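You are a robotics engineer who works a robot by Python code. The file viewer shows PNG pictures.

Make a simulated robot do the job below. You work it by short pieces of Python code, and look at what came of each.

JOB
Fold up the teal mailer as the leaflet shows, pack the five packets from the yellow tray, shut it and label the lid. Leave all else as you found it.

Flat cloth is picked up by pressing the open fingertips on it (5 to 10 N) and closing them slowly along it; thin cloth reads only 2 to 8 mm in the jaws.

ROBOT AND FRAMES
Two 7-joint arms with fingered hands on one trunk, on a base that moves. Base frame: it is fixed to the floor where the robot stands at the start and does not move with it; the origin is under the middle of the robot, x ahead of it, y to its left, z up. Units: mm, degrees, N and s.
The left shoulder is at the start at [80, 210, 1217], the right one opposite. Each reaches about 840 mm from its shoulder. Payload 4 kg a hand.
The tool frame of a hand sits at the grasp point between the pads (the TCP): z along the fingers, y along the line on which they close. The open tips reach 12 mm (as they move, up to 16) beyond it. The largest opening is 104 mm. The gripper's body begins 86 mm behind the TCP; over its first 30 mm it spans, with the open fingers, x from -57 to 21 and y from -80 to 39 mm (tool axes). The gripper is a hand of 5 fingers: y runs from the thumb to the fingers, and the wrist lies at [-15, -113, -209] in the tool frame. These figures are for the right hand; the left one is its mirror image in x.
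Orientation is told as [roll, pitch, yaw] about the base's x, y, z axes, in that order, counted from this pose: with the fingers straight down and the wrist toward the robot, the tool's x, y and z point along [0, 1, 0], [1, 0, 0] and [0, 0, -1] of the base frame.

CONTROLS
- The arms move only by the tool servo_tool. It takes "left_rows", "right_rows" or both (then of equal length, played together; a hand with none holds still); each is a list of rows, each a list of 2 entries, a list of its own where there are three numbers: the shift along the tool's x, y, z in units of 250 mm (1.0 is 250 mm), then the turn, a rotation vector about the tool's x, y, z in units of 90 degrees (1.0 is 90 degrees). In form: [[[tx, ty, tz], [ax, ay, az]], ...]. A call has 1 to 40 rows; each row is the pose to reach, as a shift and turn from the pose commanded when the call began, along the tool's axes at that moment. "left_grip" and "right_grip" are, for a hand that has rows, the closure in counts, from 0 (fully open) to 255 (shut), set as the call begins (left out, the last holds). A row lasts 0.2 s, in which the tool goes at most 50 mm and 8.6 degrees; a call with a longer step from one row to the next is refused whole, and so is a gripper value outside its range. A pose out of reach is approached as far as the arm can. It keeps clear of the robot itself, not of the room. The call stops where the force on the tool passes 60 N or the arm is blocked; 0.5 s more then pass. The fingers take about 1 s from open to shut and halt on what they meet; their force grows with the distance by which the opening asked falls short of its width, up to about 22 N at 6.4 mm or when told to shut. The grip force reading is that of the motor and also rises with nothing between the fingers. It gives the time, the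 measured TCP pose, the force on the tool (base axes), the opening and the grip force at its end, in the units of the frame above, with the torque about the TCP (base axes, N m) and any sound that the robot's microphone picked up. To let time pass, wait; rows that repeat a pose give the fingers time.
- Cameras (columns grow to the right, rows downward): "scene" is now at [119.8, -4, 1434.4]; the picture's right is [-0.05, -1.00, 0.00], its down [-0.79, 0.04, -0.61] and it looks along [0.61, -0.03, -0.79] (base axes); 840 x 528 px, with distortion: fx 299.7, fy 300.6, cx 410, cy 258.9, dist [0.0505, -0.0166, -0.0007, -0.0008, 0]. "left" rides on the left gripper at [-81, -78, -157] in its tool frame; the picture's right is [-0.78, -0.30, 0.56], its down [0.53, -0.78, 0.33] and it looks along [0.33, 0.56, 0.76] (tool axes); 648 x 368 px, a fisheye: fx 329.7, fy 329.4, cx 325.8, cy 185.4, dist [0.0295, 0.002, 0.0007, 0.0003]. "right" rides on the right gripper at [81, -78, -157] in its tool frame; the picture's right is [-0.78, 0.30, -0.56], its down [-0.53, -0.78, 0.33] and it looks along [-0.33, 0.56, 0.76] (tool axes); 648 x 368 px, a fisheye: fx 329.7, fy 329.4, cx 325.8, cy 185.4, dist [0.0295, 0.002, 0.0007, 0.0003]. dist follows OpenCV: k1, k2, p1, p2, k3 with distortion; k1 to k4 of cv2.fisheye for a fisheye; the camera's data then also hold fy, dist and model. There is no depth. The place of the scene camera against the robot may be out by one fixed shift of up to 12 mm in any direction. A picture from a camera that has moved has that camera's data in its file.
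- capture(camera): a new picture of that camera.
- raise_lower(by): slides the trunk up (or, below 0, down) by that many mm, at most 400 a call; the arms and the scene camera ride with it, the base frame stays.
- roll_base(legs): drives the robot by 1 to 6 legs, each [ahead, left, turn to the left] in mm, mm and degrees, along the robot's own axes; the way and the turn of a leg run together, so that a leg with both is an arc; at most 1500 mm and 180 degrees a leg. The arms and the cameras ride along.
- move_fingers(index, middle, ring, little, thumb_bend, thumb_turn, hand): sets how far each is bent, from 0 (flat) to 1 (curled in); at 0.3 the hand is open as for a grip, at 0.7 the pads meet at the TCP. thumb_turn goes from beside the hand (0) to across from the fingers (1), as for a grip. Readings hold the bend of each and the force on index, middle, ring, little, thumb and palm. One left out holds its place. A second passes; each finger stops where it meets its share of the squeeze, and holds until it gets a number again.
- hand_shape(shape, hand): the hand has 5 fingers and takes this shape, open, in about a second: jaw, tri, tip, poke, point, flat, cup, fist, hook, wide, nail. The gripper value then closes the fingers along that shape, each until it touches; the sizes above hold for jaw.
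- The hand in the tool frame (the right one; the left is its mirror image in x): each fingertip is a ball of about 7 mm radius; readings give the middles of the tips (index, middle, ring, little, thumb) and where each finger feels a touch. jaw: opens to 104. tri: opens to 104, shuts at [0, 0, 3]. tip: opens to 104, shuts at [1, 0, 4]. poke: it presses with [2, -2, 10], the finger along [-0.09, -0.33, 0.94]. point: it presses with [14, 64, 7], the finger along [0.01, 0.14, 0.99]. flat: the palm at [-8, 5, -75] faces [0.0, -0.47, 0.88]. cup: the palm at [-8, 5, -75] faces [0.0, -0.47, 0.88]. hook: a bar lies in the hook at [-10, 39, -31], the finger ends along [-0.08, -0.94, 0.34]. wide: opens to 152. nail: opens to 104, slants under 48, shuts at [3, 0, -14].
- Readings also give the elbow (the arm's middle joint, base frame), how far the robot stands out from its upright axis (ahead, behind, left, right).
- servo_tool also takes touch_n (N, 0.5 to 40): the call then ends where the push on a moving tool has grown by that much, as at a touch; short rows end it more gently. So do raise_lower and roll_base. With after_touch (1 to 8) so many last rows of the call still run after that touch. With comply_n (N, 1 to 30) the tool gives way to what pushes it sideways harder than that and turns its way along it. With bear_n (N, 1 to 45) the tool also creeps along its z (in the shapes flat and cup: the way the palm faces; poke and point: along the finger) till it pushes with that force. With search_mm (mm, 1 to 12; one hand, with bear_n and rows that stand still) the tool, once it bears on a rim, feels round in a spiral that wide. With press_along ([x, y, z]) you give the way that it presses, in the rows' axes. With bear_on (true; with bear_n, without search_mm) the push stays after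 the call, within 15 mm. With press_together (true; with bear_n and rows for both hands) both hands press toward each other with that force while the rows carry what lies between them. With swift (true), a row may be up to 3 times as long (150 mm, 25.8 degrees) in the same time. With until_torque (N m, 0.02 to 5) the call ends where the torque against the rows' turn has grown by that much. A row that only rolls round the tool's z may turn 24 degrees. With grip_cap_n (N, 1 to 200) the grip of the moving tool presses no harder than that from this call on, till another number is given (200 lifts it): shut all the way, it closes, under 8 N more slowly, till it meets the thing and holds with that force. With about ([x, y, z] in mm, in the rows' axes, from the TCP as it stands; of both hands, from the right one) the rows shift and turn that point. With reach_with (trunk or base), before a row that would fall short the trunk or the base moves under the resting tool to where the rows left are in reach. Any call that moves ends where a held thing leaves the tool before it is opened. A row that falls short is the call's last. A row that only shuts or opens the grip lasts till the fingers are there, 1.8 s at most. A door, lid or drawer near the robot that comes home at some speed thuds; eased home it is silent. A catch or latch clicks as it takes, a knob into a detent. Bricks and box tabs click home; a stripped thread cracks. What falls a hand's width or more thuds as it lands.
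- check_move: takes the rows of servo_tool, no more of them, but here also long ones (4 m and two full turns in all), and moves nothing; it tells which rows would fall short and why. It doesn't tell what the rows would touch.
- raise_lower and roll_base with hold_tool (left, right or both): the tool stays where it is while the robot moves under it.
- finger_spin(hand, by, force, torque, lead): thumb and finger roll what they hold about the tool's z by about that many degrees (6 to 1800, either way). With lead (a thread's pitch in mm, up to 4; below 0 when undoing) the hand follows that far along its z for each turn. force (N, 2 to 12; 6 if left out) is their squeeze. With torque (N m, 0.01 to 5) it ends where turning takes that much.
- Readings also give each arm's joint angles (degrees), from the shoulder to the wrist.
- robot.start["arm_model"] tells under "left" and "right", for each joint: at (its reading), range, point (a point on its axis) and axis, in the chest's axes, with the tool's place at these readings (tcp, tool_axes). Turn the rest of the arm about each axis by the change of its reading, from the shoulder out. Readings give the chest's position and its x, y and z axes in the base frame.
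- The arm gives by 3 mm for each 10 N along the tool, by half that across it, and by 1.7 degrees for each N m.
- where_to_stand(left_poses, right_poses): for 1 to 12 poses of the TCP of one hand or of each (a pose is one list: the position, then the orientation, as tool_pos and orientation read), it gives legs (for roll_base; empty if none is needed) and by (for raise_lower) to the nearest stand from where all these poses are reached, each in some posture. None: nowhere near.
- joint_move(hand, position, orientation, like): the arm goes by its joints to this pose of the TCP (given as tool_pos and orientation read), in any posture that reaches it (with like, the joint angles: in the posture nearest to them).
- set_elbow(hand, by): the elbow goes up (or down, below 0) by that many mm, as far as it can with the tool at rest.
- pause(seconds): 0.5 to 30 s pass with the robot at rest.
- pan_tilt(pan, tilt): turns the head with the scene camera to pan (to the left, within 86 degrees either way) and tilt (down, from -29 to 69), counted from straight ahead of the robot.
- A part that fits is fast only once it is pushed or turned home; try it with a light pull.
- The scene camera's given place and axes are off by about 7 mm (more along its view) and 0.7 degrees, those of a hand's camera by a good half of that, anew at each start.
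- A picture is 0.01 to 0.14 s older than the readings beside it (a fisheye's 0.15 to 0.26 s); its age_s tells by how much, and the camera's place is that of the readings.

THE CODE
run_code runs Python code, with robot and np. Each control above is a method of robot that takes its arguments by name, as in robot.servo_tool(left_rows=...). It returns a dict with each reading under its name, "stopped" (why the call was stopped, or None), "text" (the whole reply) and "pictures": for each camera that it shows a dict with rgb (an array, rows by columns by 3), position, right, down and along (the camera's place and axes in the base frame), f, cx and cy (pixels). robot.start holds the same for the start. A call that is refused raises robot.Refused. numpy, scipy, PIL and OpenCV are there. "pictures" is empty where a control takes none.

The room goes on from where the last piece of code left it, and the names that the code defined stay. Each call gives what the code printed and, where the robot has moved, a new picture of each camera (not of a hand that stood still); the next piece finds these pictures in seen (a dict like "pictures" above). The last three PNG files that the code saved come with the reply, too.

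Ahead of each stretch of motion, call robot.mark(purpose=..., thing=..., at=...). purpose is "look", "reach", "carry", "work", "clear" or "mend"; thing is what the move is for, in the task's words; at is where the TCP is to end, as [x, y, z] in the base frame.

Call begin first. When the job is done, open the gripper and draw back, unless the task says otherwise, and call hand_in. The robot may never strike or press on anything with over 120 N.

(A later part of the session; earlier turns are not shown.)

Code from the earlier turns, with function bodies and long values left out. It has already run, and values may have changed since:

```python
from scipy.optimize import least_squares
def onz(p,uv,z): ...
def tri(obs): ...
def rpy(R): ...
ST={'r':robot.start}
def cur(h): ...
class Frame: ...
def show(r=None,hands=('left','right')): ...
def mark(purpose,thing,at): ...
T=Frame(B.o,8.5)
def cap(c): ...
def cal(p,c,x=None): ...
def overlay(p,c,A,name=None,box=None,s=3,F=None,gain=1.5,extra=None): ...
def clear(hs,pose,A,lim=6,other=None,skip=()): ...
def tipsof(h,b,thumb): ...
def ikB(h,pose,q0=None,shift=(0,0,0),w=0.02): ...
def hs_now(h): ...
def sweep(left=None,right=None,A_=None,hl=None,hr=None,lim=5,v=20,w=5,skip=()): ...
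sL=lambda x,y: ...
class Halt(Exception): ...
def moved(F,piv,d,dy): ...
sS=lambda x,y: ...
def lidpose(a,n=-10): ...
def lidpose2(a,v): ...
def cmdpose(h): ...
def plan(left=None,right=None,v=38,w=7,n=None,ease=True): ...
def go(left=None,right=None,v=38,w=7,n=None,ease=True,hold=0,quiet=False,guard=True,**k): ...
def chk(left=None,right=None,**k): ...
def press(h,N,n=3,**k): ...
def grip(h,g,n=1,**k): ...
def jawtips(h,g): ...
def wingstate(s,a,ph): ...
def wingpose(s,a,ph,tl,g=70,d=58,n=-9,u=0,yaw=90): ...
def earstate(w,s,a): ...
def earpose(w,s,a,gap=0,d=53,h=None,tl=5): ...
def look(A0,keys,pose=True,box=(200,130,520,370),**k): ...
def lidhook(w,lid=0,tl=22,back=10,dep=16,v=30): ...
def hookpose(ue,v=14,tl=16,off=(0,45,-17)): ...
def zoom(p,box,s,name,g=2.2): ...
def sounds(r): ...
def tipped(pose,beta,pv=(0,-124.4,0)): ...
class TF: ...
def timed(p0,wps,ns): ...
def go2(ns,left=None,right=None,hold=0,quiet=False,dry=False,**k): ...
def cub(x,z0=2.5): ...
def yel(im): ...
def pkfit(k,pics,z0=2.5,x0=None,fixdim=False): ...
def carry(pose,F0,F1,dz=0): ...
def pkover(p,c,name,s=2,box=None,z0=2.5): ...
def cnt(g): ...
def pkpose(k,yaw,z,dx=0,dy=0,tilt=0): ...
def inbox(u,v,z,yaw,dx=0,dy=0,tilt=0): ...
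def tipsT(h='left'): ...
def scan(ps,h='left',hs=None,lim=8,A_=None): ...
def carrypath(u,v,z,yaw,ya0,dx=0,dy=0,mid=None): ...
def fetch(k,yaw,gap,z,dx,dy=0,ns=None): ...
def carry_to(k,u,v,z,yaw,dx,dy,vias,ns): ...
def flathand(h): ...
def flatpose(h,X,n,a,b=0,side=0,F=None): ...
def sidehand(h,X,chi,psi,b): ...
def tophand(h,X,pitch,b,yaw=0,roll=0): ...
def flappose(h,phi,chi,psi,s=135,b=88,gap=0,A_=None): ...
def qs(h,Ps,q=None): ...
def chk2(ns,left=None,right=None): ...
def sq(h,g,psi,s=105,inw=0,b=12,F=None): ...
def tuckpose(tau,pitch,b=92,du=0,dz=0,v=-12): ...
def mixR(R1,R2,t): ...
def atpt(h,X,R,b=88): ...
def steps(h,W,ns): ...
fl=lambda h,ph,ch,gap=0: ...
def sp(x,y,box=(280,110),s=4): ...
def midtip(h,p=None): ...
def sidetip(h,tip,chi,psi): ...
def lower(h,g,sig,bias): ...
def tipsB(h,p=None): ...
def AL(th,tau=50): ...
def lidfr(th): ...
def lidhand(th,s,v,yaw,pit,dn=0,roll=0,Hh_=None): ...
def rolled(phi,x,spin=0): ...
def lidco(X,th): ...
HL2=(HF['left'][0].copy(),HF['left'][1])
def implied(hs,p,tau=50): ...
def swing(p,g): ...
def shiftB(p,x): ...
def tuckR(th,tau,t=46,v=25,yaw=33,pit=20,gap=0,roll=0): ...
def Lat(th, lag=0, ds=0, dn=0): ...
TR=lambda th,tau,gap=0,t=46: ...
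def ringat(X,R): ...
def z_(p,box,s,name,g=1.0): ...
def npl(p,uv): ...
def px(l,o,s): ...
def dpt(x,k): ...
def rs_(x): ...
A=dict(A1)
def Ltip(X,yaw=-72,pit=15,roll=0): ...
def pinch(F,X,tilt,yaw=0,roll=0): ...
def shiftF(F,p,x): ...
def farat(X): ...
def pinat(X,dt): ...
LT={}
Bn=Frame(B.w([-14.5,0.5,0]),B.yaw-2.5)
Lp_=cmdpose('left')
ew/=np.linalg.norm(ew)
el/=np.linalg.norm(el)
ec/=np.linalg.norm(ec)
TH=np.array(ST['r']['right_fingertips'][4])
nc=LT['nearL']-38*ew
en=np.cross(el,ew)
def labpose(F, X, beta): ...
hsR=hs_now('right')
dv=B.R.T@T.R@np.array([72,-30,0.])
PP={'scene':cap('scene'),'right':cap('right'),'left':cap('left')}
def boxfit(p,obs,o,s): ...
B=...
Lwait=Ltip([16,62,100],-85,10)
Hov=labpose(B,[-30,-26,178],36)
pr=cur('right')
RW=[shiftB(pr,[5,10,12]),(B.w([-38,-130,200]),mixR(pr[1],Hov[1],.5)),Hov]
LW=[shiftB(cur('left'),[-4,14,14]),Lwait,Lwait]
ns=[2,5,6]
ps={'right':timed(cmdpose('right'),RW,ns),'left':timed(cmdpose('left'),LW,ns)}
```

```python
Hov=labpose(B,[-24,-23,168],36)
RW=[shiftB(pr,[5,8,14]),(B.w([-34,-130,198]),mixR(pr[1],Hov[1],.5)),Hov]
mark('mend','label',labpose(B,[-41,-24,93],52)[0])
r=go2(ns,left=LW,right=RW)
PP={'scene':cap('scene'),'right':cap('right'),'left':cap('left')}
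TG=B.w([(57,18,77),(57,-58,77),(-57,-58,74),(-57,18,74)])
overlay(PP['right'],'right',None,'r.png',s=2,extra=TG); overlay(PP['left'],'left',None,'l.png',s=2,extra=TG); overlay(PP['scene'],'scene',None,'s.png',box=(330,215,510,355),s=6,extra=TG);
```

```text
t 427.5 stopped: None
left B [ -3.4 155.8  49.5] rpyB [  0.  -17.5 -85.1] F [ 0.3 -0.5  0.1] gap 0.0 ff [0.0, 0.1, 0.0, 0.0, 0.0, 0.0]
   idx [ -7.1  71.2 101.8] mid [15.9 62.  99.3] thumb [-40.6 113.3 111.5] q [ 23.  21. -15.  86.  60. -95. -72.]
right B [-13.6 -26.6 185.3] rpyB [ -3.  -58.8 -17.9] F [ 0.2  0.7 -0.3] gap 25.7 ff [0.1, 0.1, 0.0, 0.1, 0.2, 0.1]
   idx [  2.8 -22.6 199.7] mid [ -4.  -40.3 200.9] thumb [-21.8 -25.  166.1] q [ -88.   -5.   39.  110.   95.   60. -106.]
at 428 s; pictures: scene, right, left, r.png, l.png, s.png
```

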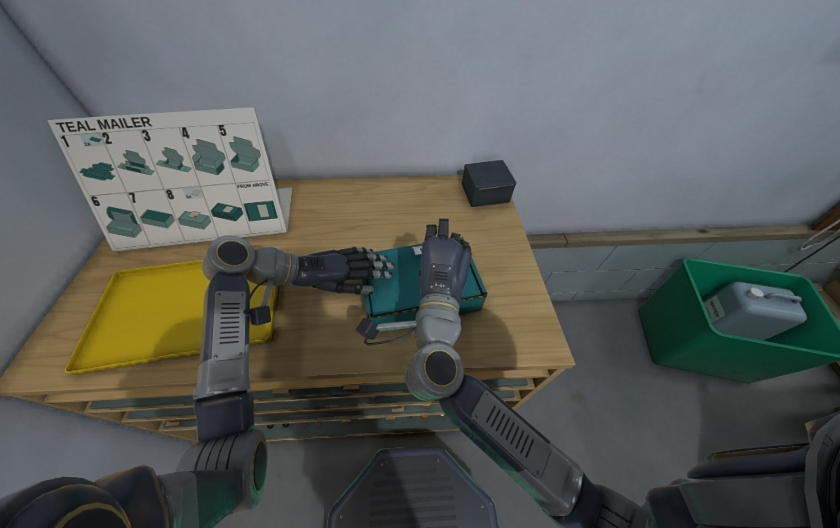

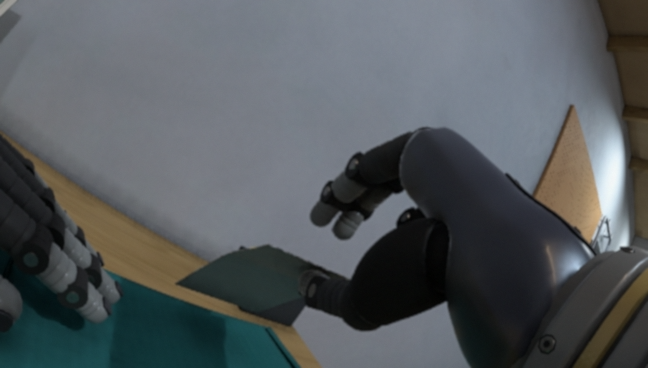

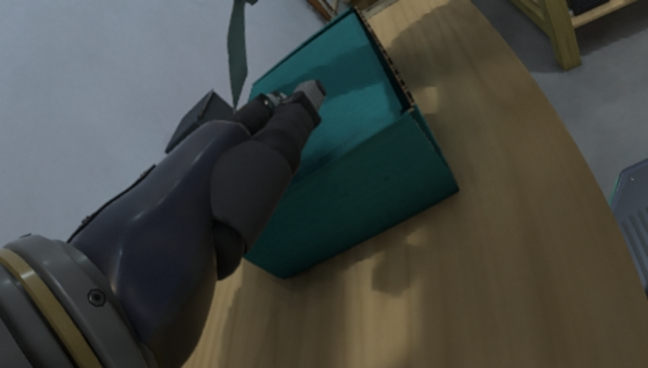

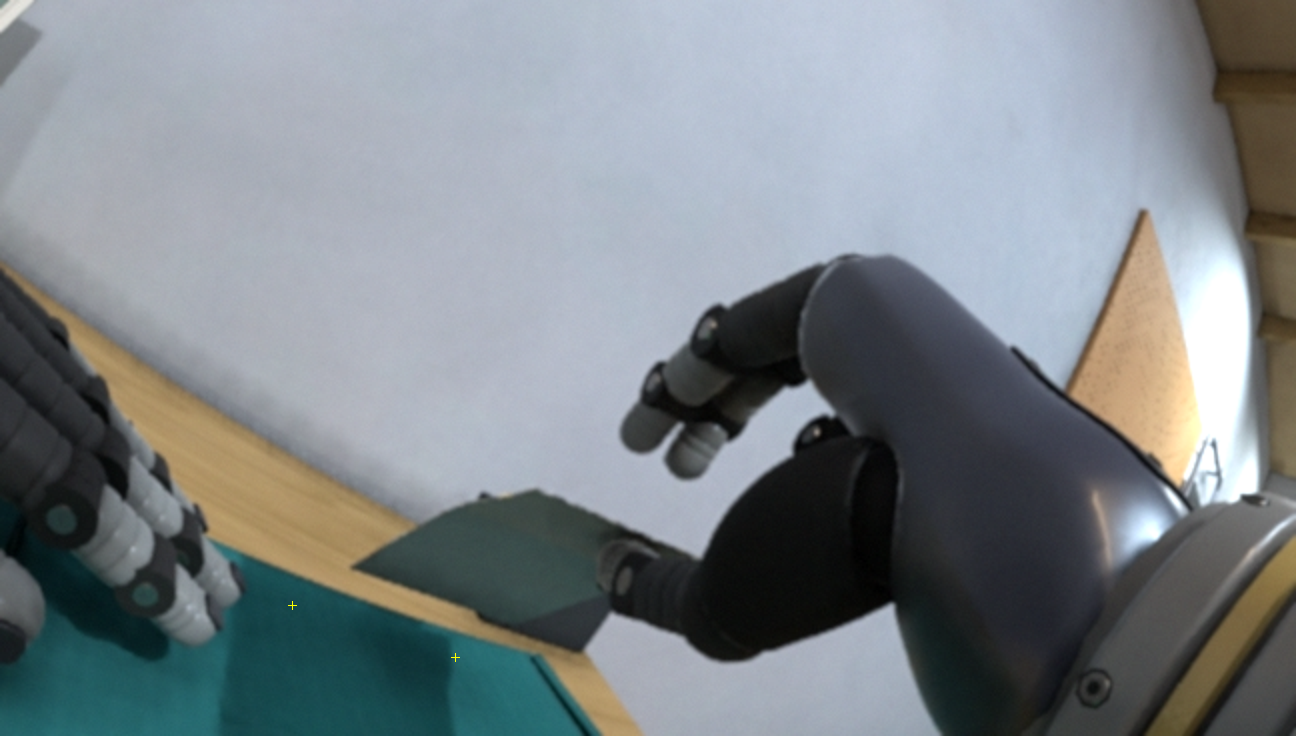

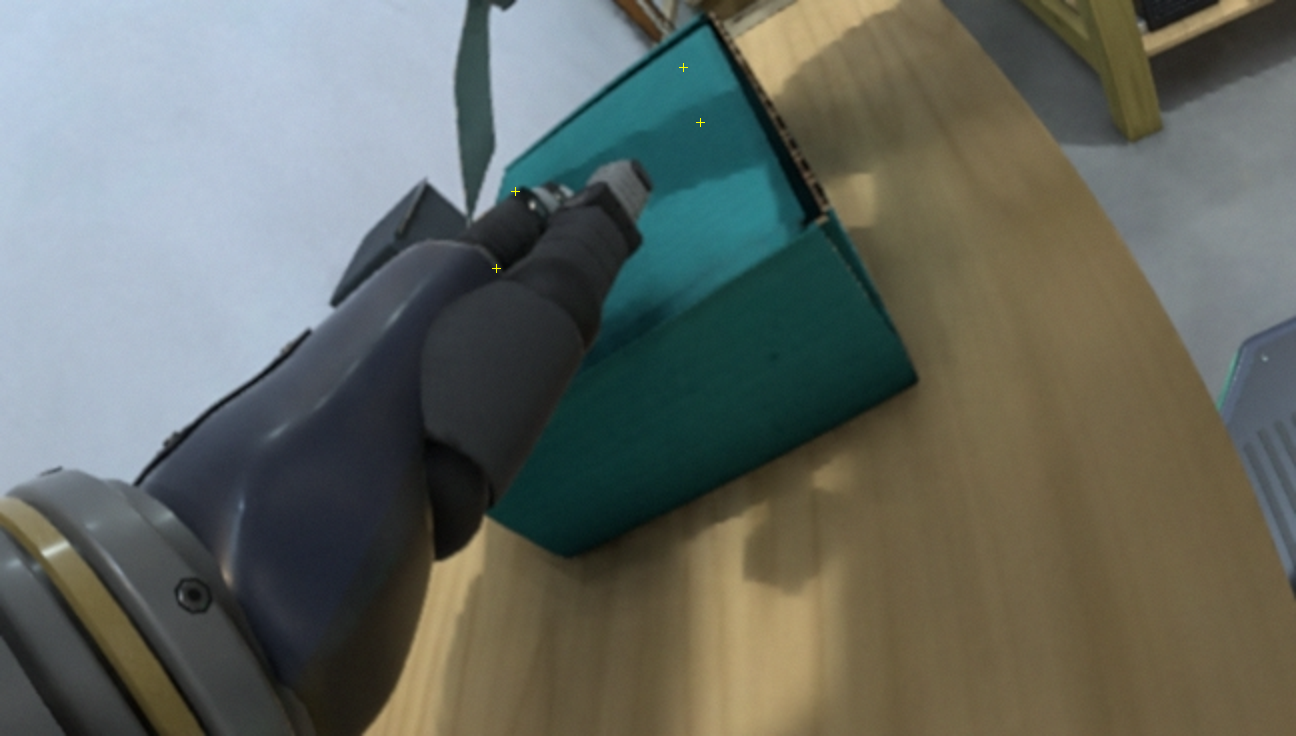

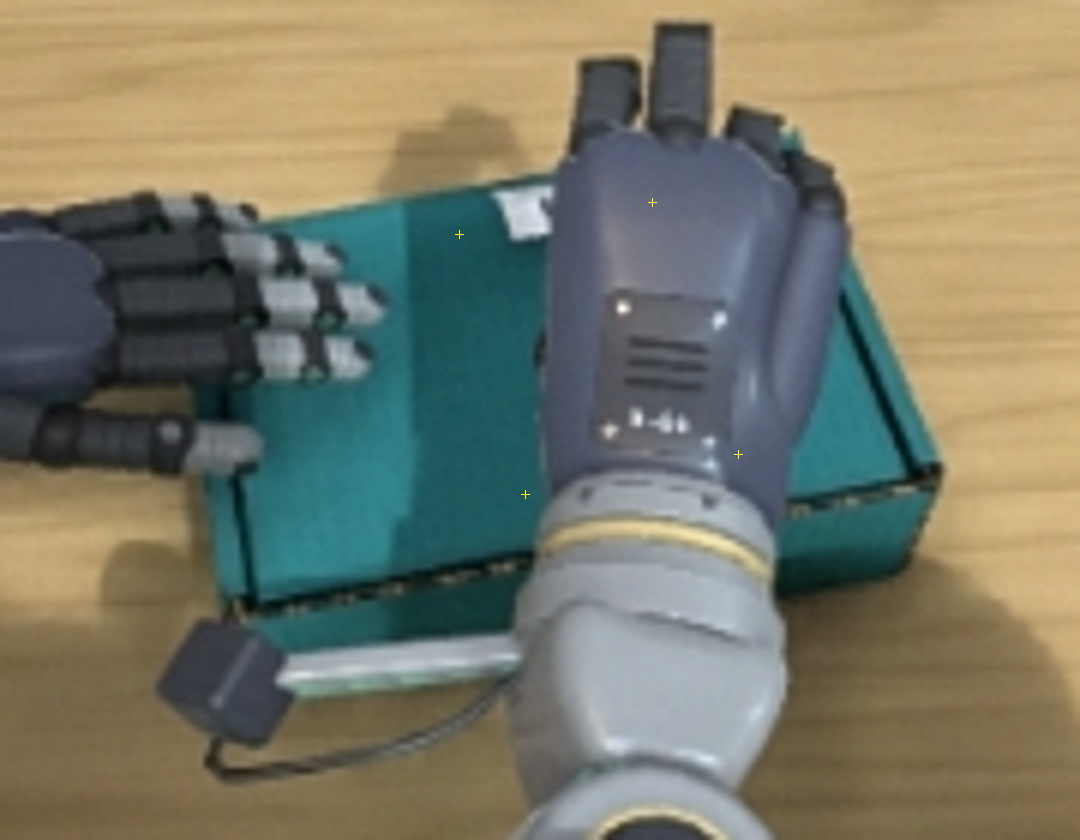

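```python
z_(PP['right'],(160,220,380,340),5,'z1.png',2.2); z_(PP['left'],(205,0,285,125),8,'z2.png',1.9)
qS=cal(PP['scene'],'scene'); qR=cal(PP['right'],'right'); qL=cal(PP['left'],'left'); LC={}
for nm,o in (('farL',[(qR,(352,567)),(qL,(470,222))]),('farR',[(qR,(515,628)),(qL,(494,148))])):
    X_,e_=tri([(q_,px([v],(0,0),2)[0]) for q_,v in o]); LC[nm]=B.l(X_); print(nm,LC[nm],e_)
X_,e_=tri([(qR,px([(537,489)],(0,0),2)[0]),(qS,px([(510,240)],(330,215),6)[0])]); LC['nearL']=B.l(X_); print(LC['nearL'],e_)
print(np.linalg.norm(LC['farL']-LC['farR']),np.linalg.norm(LC['farL']-LC['nearL']),tipsB('right')[4])
```

```text
farL [ 55.1   6.2 100.1] [array([-0.7,  1.6]), array([-1.2, -0.4])]
farR [ 53.3 -72.4 100.9] [array([-0.1,  0.2]), array([-0.1, -0. ])]
[-24.9  17.7 174.9] [array([0.5, 0.8]), array([-0.2, -0.1])]
78.67831959710948 110.12615657028293 [-21.8 -25.  166.1]
at 428 s; pictures: z1.png, z2.png
```

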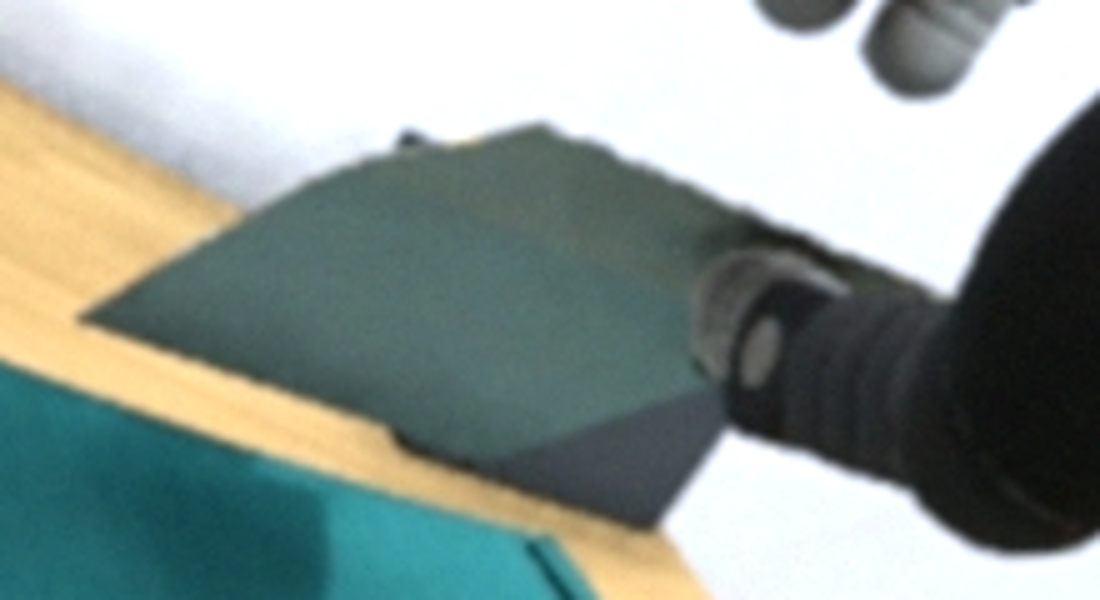

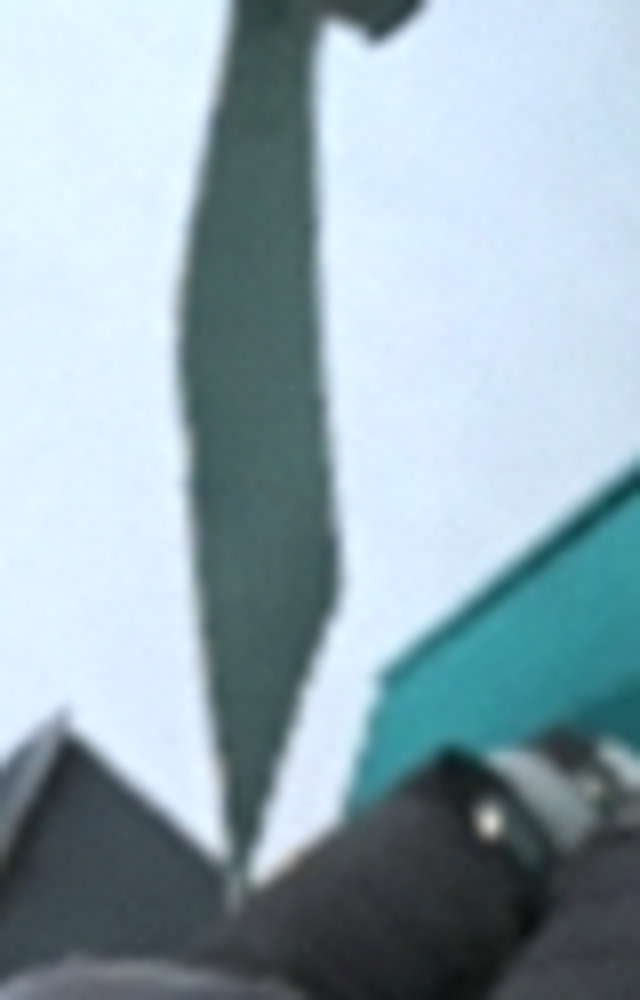

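```python
import inspect
pS=cap('scene'); pL=cap('left'); pR=cap('right')
show()
print(TG, el,ew,en,TH)
print(LC)
overlay(pS,'scene',None,'a.png',box=(280,130,600,400),s=4,gain=1.2,extra=TG)
overlay(pL,'left',None,'b.png',s=2,gain=1.2,extra=TG)
overlay(pR,'right',None,'c.png',s=2,gain=1.2,extra=TG)
```

```text
t 427.5 stopped: None
left B [ -3.4 155.8  49.5] rpyB [  0.  -17.5 -85.1] F [ 0.3 -0.5  0.1] gap 0.0 ff [0.0, 0.1, 0.0, 0.0, 0.0, 0.0]
   idx [ -7.1  71.2 101.8] mid [15.9 62.  99.3] thumb [-40.6 113.3 111.5] q [ 23.  21. -15.  86.  60. -95. -72.]
right B [-13.6 -26.6 185.3] rpyB [ -3.  -58.8 -17.9] F [ 0.2  0.7 -0.3] gap 25.7 ff [0.1, 0.1, 0.0, 0.1, 0.2, 0.1]
   idx [  2.8 -22.6 199.7] mid [ -4.  -40.3 200.9] thumb [-21.8 -25.  166.1] q [ -88.   -5.   39.  110.   95.   60. -106.]
[[716.7  39.3 877. ]
 [739.9 -33.1 877. ]
 [631.3 -67.9 874. ]
 [608.1   4.5 874. ]] [ 0.3 -0.1  1. ] [ 0.9 -0.2 -0.3] [0.2 1.  0. ] [ -0.9 -20.7   3. ]
{'farL': array([ 55.1,   6.2, 100.1]), 'farR': array([ 53.3, -72.4, 100.9]), 'nearL': array([-24.9,  17.7, 174.9])}
at 428 s; pictures: a.png, b.png, c.png
```

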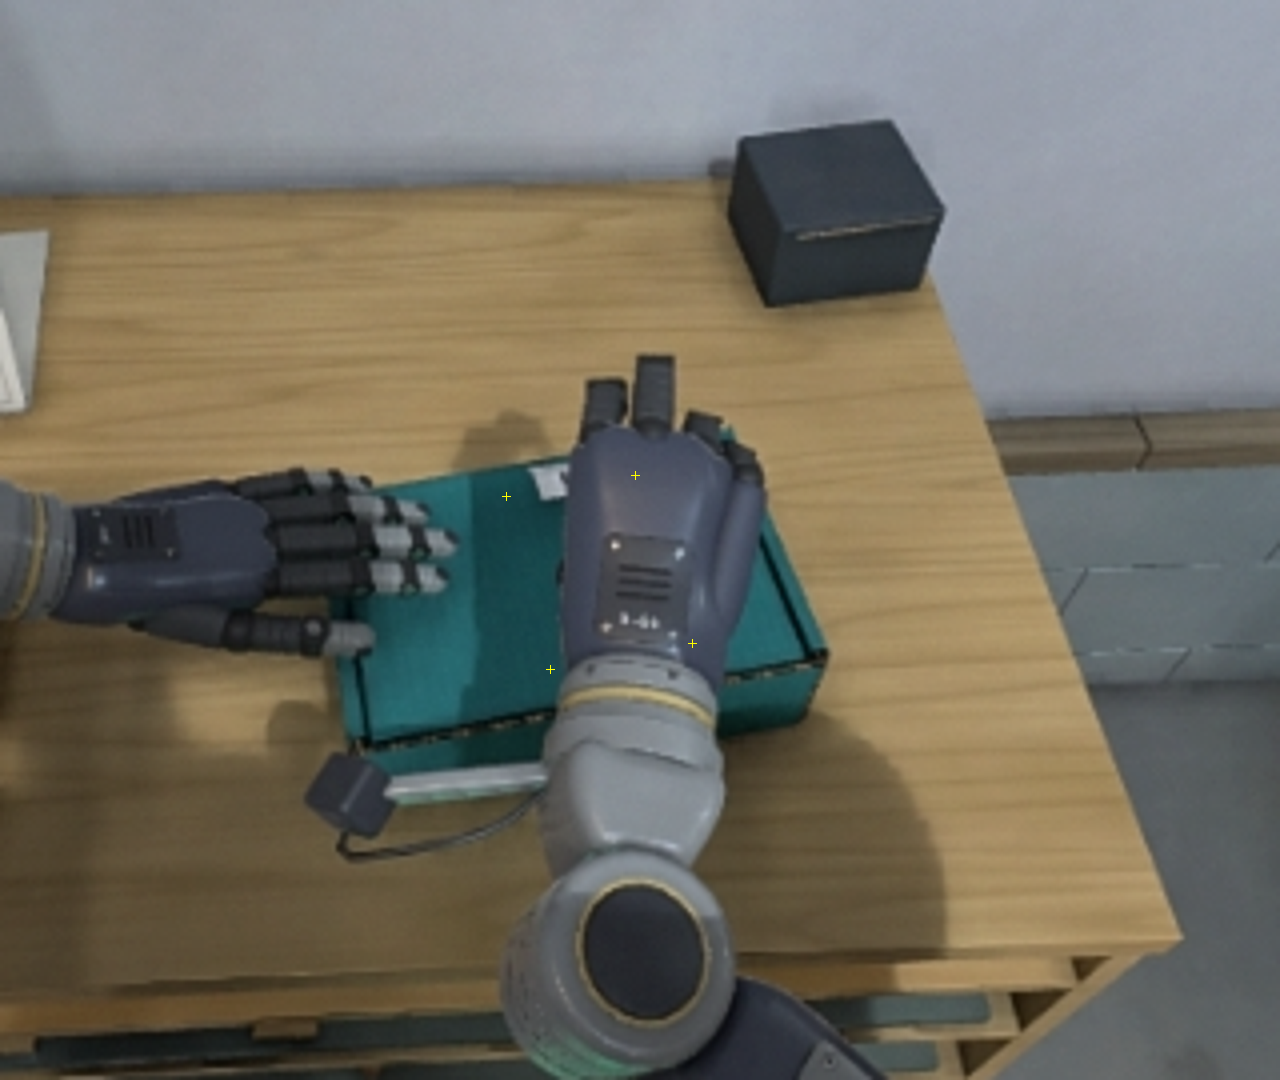

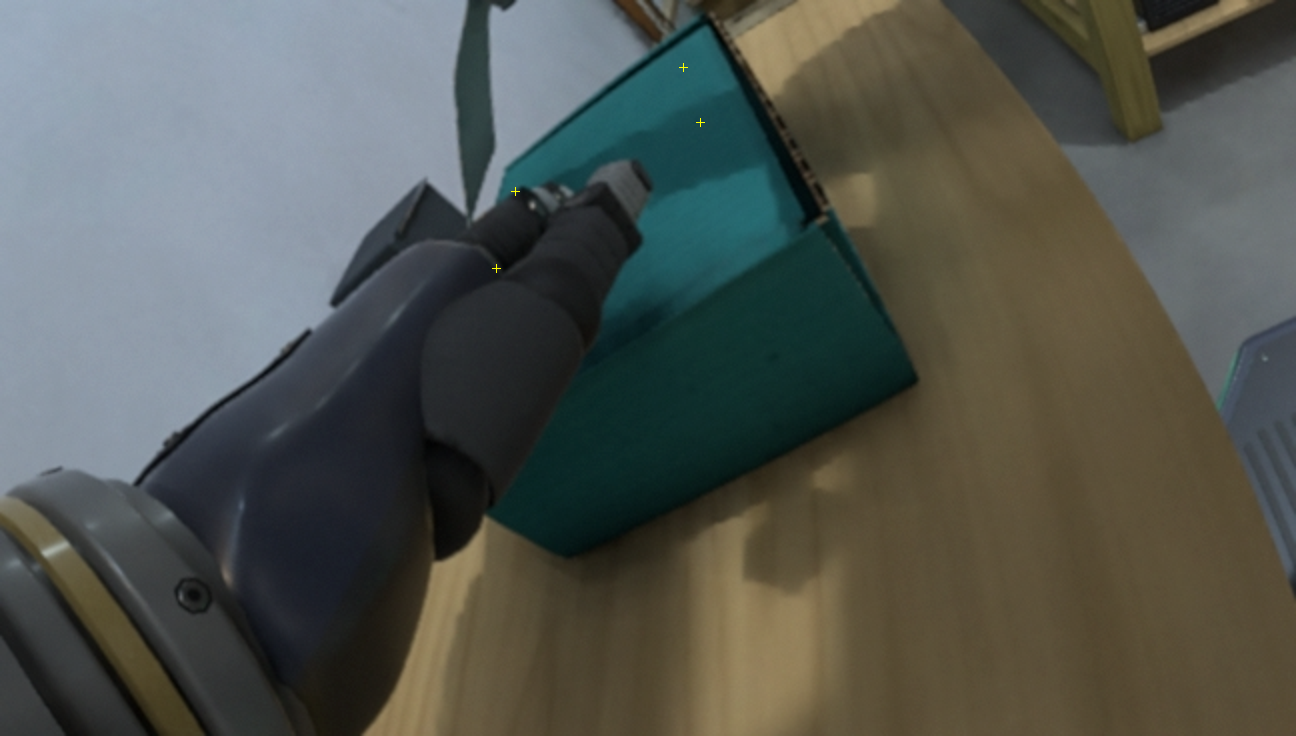

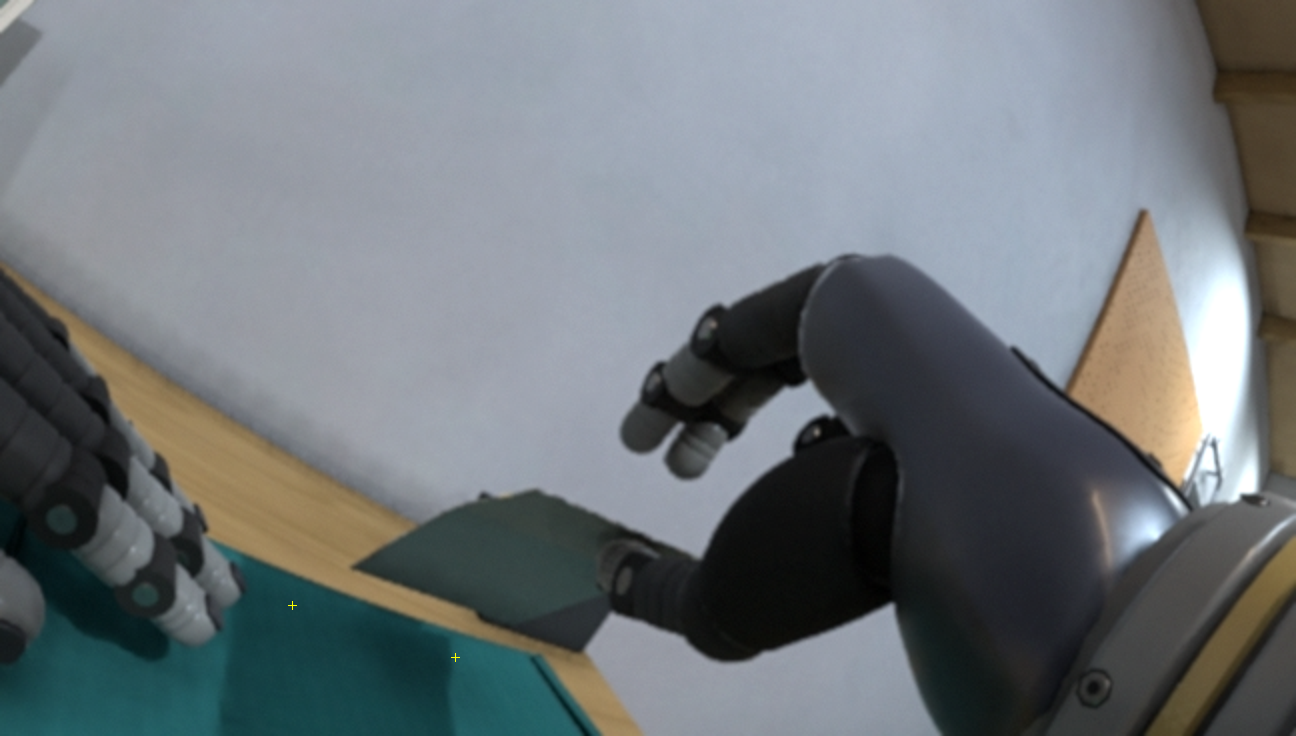

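```python
P1=labpose(B,[-20.5,-11.5,149],36)
mark('carry','label',P1[0])
r=go(right=[P1],n=4)
pS=cap('scene'); pL=cap('left'); pR=cap('right')
overlay(pS,'scene',None,'a.png',box=(360,210,500,330),s=8,gain=1.2,extra=TG)
overlay(pL,'left',None,'b.png',box=(180,0,420,160),s=5,gain=1.5,extra=TG)
overlay(pR,'right',None,'c.png',box=(80,200,380,368),s=4,gain=1.5,extra=TG)
```

```text
t 428.8 stopped: None
right B [-12.6 -11.7 169.3] rpyB [ -2.2 -58.6 -18.7] F [-0.4 -0.5  0.2] gap 25.7 ff [0.0, 0.0, 0.0, 0.0, 0.2, 0.0]
   idx [  3.9  -7.9 183.7] mid [ -2.9 -25.5 184.8] thumb [-20.7 -10.  150.1] q [ -88.   -4.   38.  105.   92.   62. -102.]
at 429 s; pictures: scene, right, a.png, b.png, c.png
```

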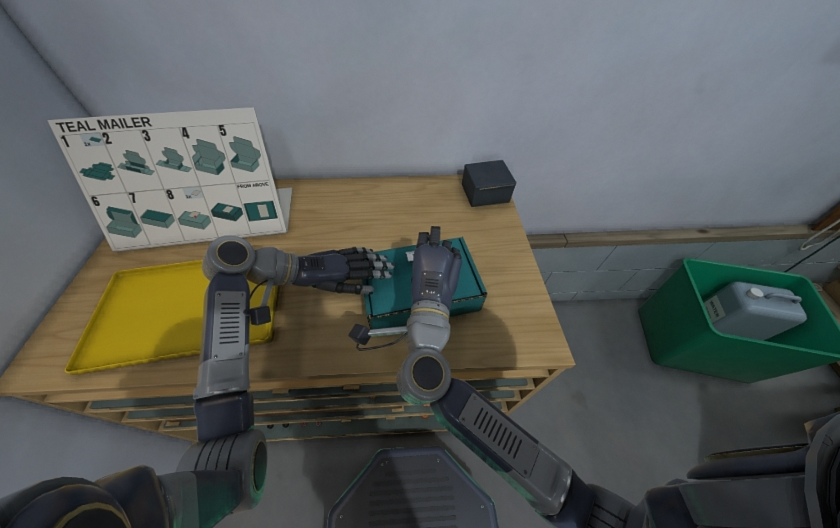

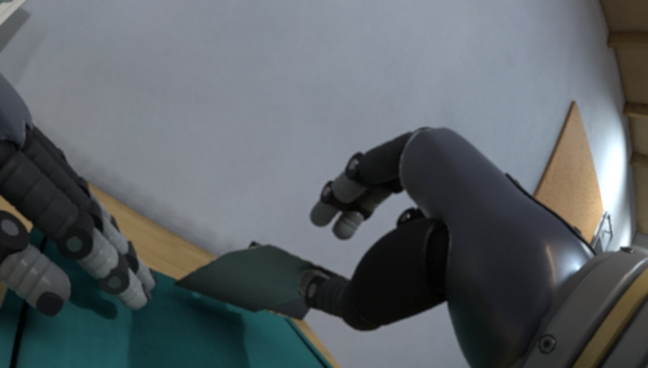

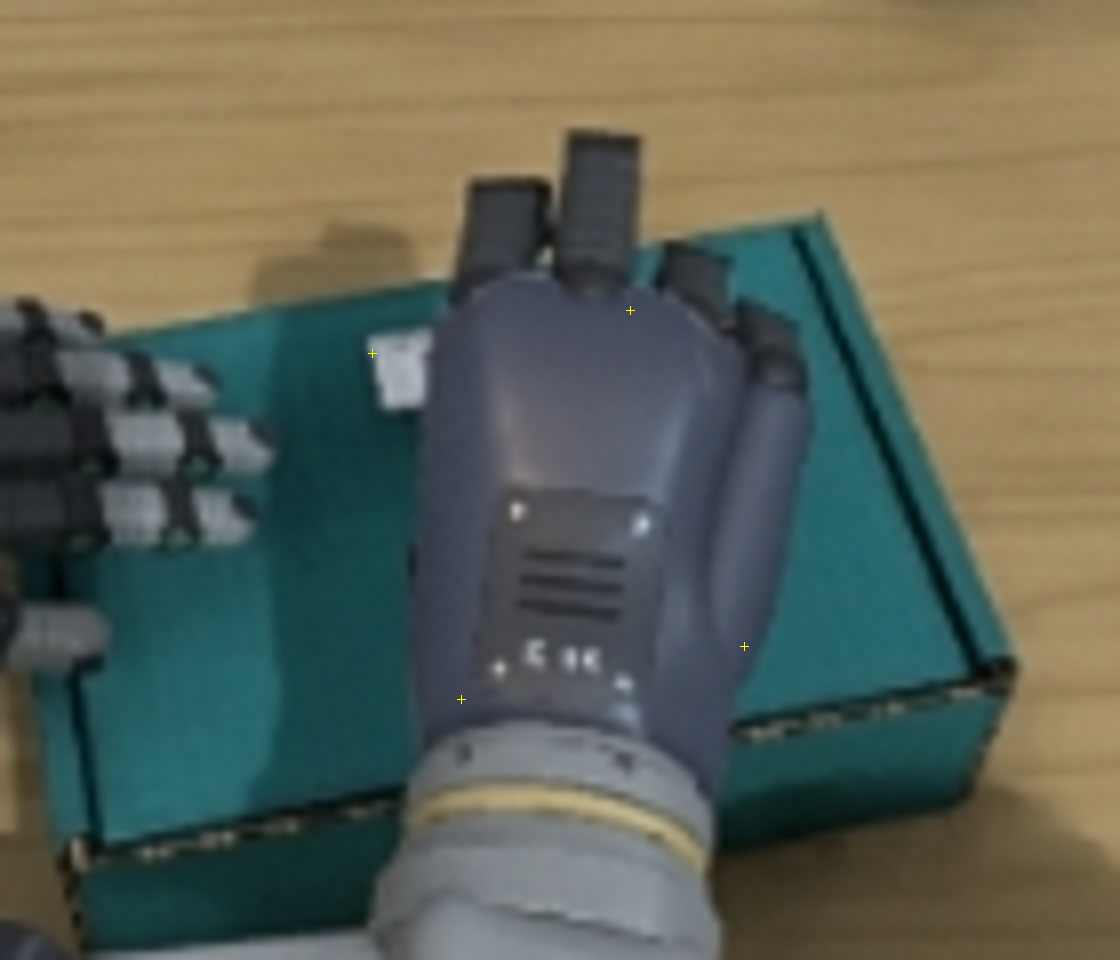

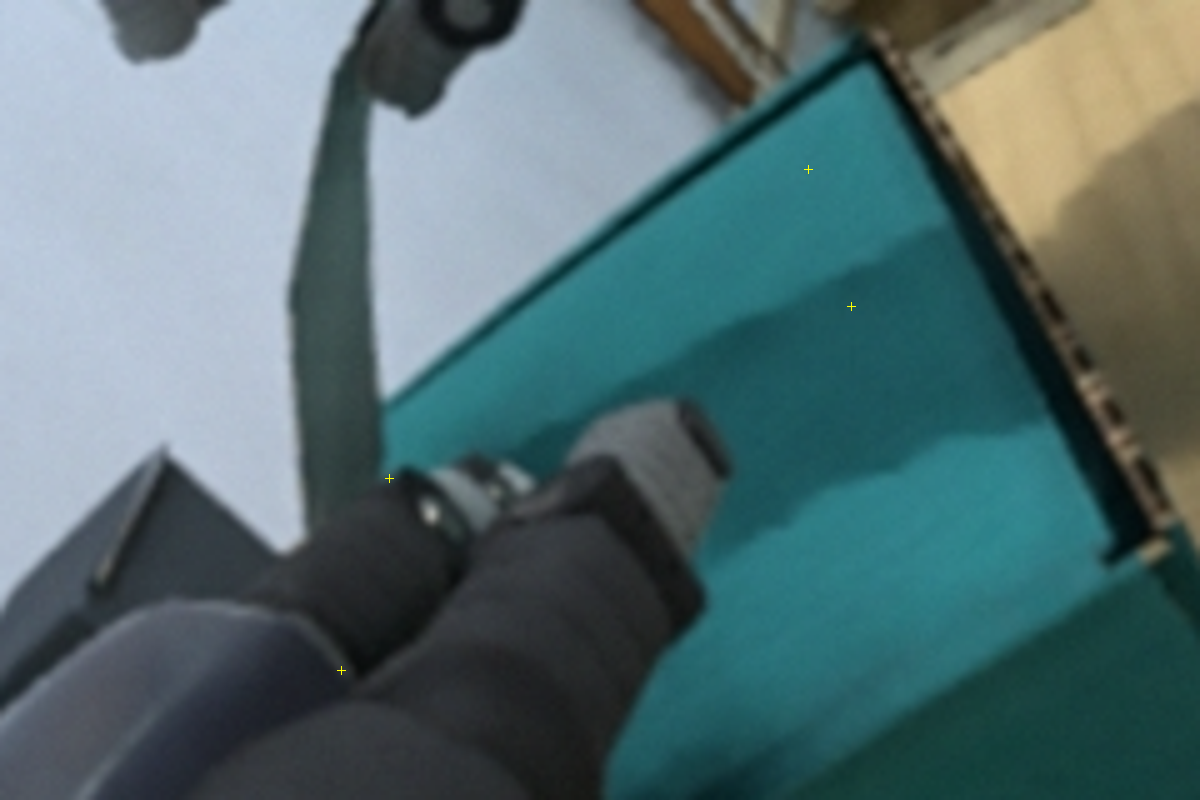

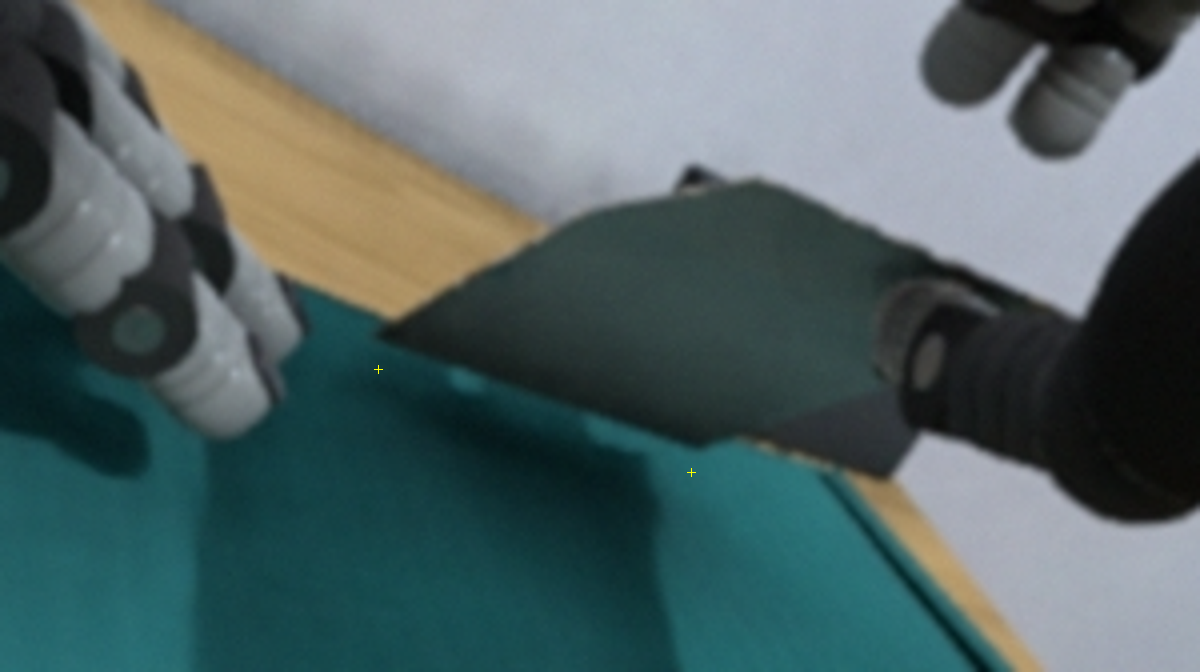

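```python
W=[labpose(B,[-19.5,-12,141],37),labpose(B,[-31.5,-12.5,120],44),labpose(B,[-40,-13,96],52)]
steps('right',W,[2,4,4]); chk2([2,4,4],right=W)
mark('carry','label',W[-1][0])
r=go2([2,4,4],right=W)
pS=cap('scene'); pL=cap('left'); pR=cap('right')
overlay(pS,'scene',None,'a.png',box=(360,210,500,330),s=8,gain=1.2,extra=TG)
overlay(pL,'left',None,'b.png',box=(200,0,440,160),s=5,gain=1.5,extra=TG)
overlay(pR,'right',None,'c.png',box=(80,130,400,330),s=4,gain=1.5,extra=TG)
```

```text
[(4, np.float64(0.3)), (6, np.float64(0.7)), (5, np.float64(1.2)), (6, np.float64(1.8)), (7, np.float64(2.1)), (6, np.float64(2.0)), (8, np.float64(2.3)), (9, np.float64(2.6)), (7, np.float64(2.2)), (3, np.float64(0.9))]
[ 2  6 10] every row is in reach
t 431.5 stopped: None
right B [-27.9 -15.  112.1] rpyB [ -9.  -43.  -13.4] F [ 0.3  0.7 -0.3] gap 25.7 ff [0.0, 0.0, 0.1, 0.1, 0.1, 0.1]
   idx [ -8.1 -11.2 121.4] mid [-14.3 -28.9 124.3] thumb [-41.1 -13.2  95.9] q [ -86.   -4.   36.  107.  110.   66. -116.]
at 431 s; pictures: scene, right, a.png, b.png, c.png
```

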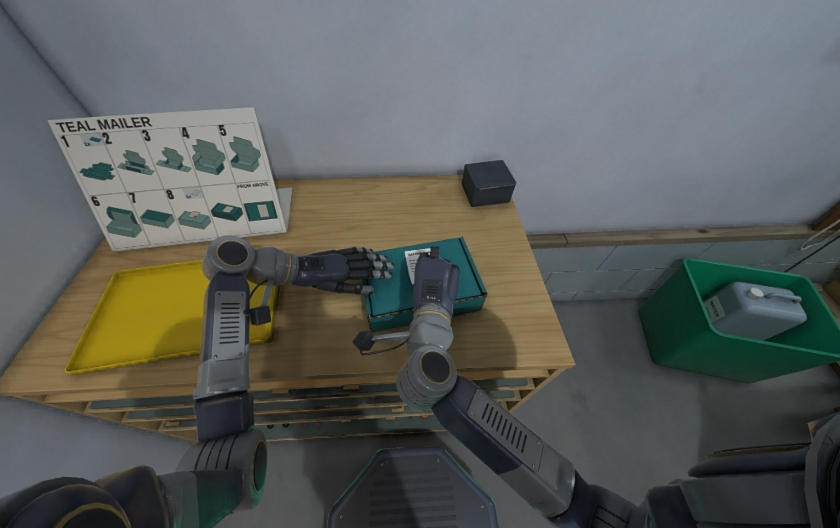

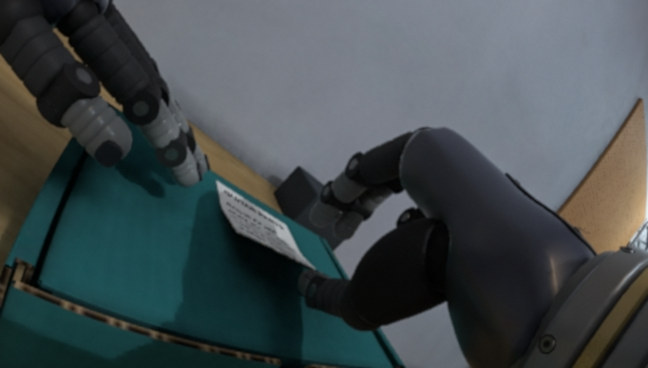

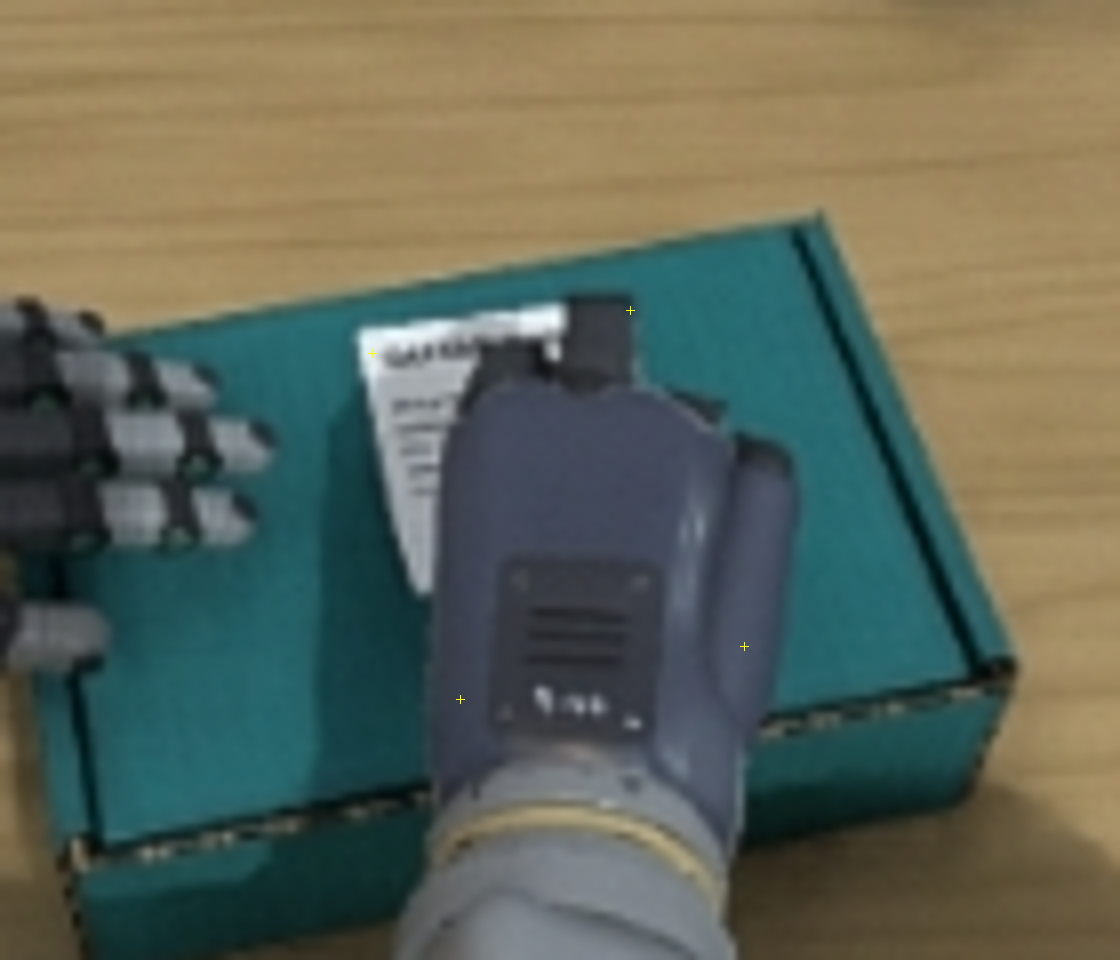

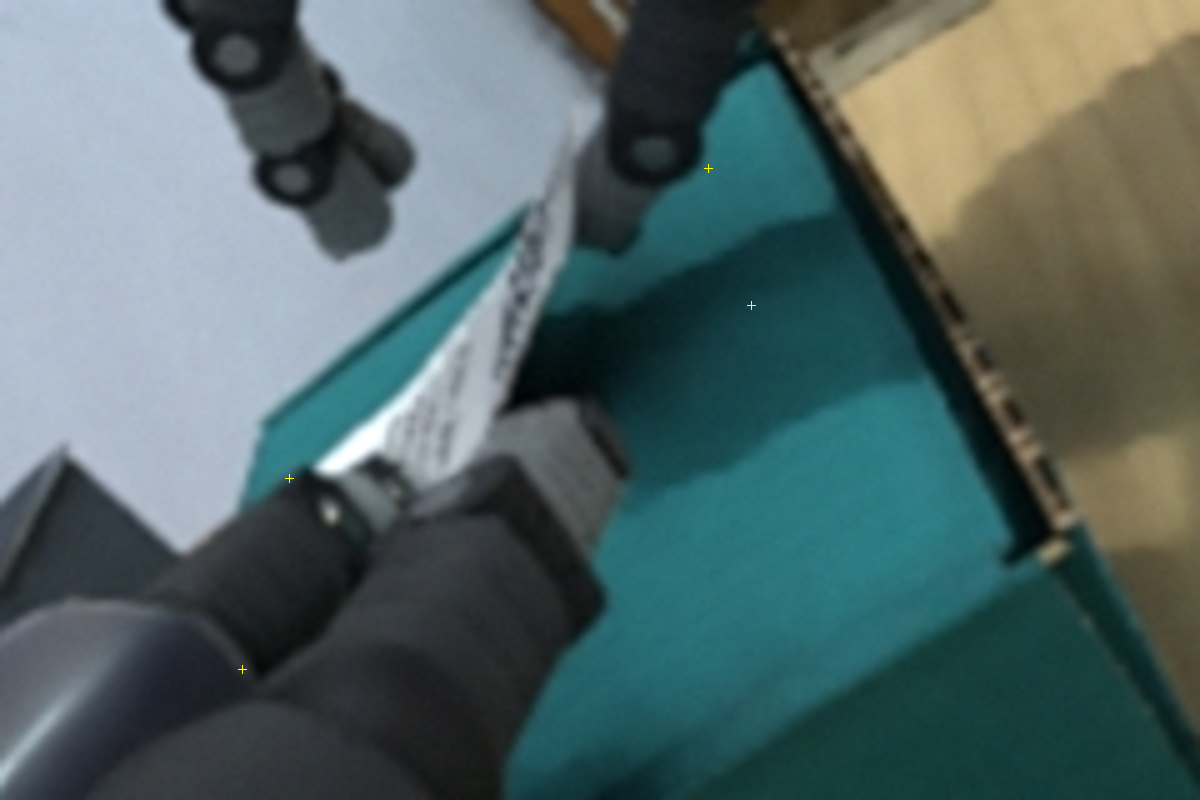

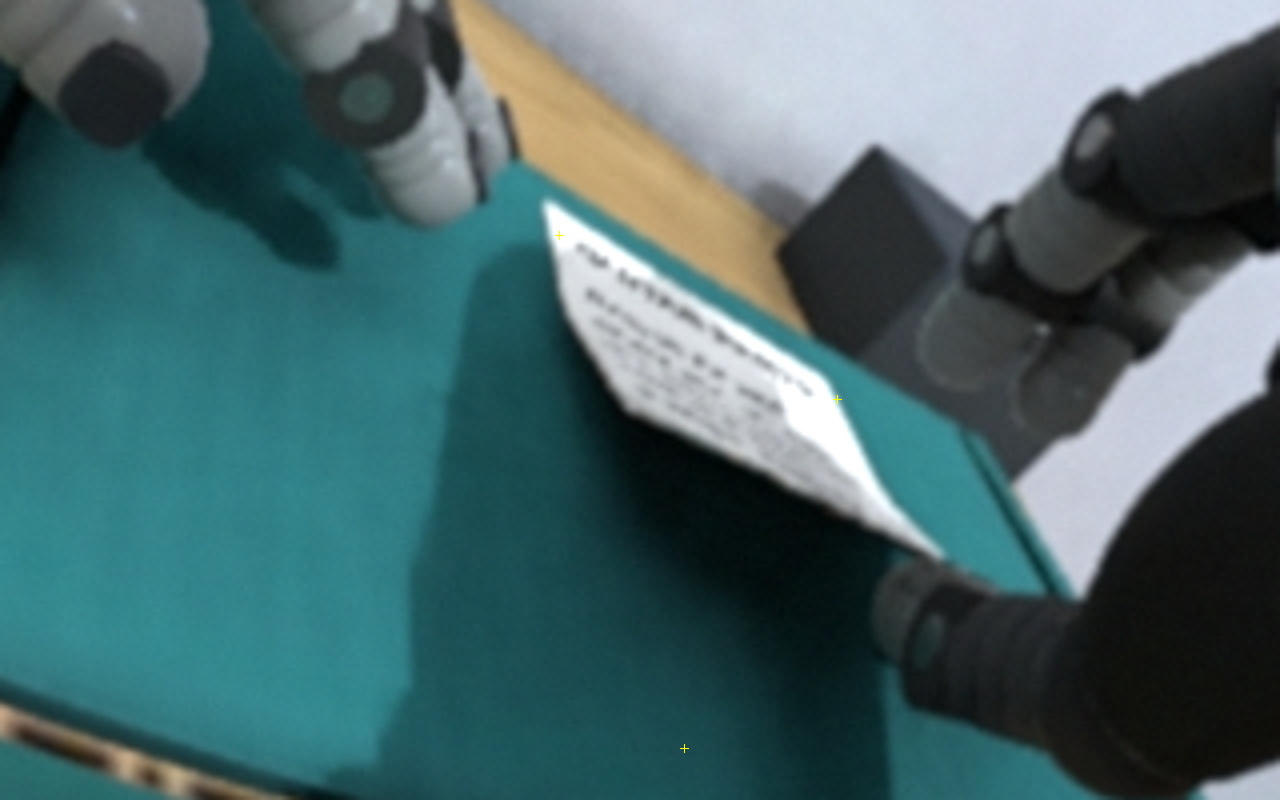

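```python
qS=cal(pS,'scene'); qL=cal(pL,'left'); qR=cal(pR,'right')
s_=lambda *l: px(l,(360,210),8); r_=lambda *l: px(l,(80,130),4); l_=lambda *l: px(l,(200,0),5)
X,e=tri([(qS,s_((357,327))[0]),(qR,r_((544,199))[0])]); print('farL',B.l(X),e)
X,e=tri([(qS,s_((415,593))[0]),(qR,r_((628,412))[0])]); print('nearL?',B.l(X),e)
z=B.w([0,0,77.5])[2]
print(B.l(onz(qS,s_((357,327),(565,303),(372,410),(392,500),(415,593)),z)))
print(B.l(onz(qR,r_((544,199),(828,380),(563,310),(875,475),(628,412),(945,555)),z)))
print(B.l(onz(qL,l_((318,465),(420,380),(480,310),(580,105)),z)))
# lid corners check
print(B.l(onz(qS,s_((822,213),(1015,660),(70,845)),z)))
```

```text
farL [66.9 20.6 77.5] [array([-0.,  0.]), array([0.1, 0.1])]
nearL? [-29.1  30.   93. ] [array([-2.8, -1.9]), array([ 6.6, 12.4])]
[[ 66.8  20.6  77.5]
 [ 63.  -40.1  77.5]
 [ 36.6  22.3  77.5]
 [  5.4  23.1  77.5]
 [-25.1  23.2  77.5]]
[[ 67.1  20.6  77.5]
 [ 62.5 -56.9  77.5]
 [ 28.9  22.4  77.5]
 [ 30.8 -56.8  77.5]
 [  8.   13.1  77.5]
 [ 12.8 -68.8  77.5]]
[[  46.5  -50.2   77.5]
 [  16.8  -51.4   77.5]
 [   0.6  -64.9   77.5]
 [ -29.8 -163.    77.5]]
[[  80.7 -123.5   77.5]
 [ -77.3 -124.1   77.5]
 [ -79.   121.3   77.5]]
at 431 s; pictures: none, as the robot has not moved
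```

```python
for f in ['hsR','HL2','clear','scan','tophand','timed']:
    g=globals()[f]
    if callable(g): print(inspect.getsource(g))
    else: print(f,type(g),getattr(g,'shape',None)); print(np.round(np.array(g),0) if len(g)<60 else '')
print(robot.start['arm_model']['right'] if 0 else [j['range'] for j in robot.start['arm_model']['right']['joints']] if 'joints' in robot.start['arm_model']['right'] else robot.start['arm_model']['right'].keys())
print(ST['r']['text'])
```

```text
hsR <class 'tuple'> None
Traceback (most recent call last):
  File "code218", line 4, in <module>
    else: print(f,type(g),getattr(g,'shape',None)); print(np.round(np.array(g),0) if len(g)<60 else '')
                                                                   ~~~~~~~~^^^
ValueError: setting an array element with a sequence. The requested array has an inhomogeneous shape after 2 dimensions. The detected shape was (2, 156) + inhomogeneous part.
at 431 s; pictures: none, as the robot has not moved
```

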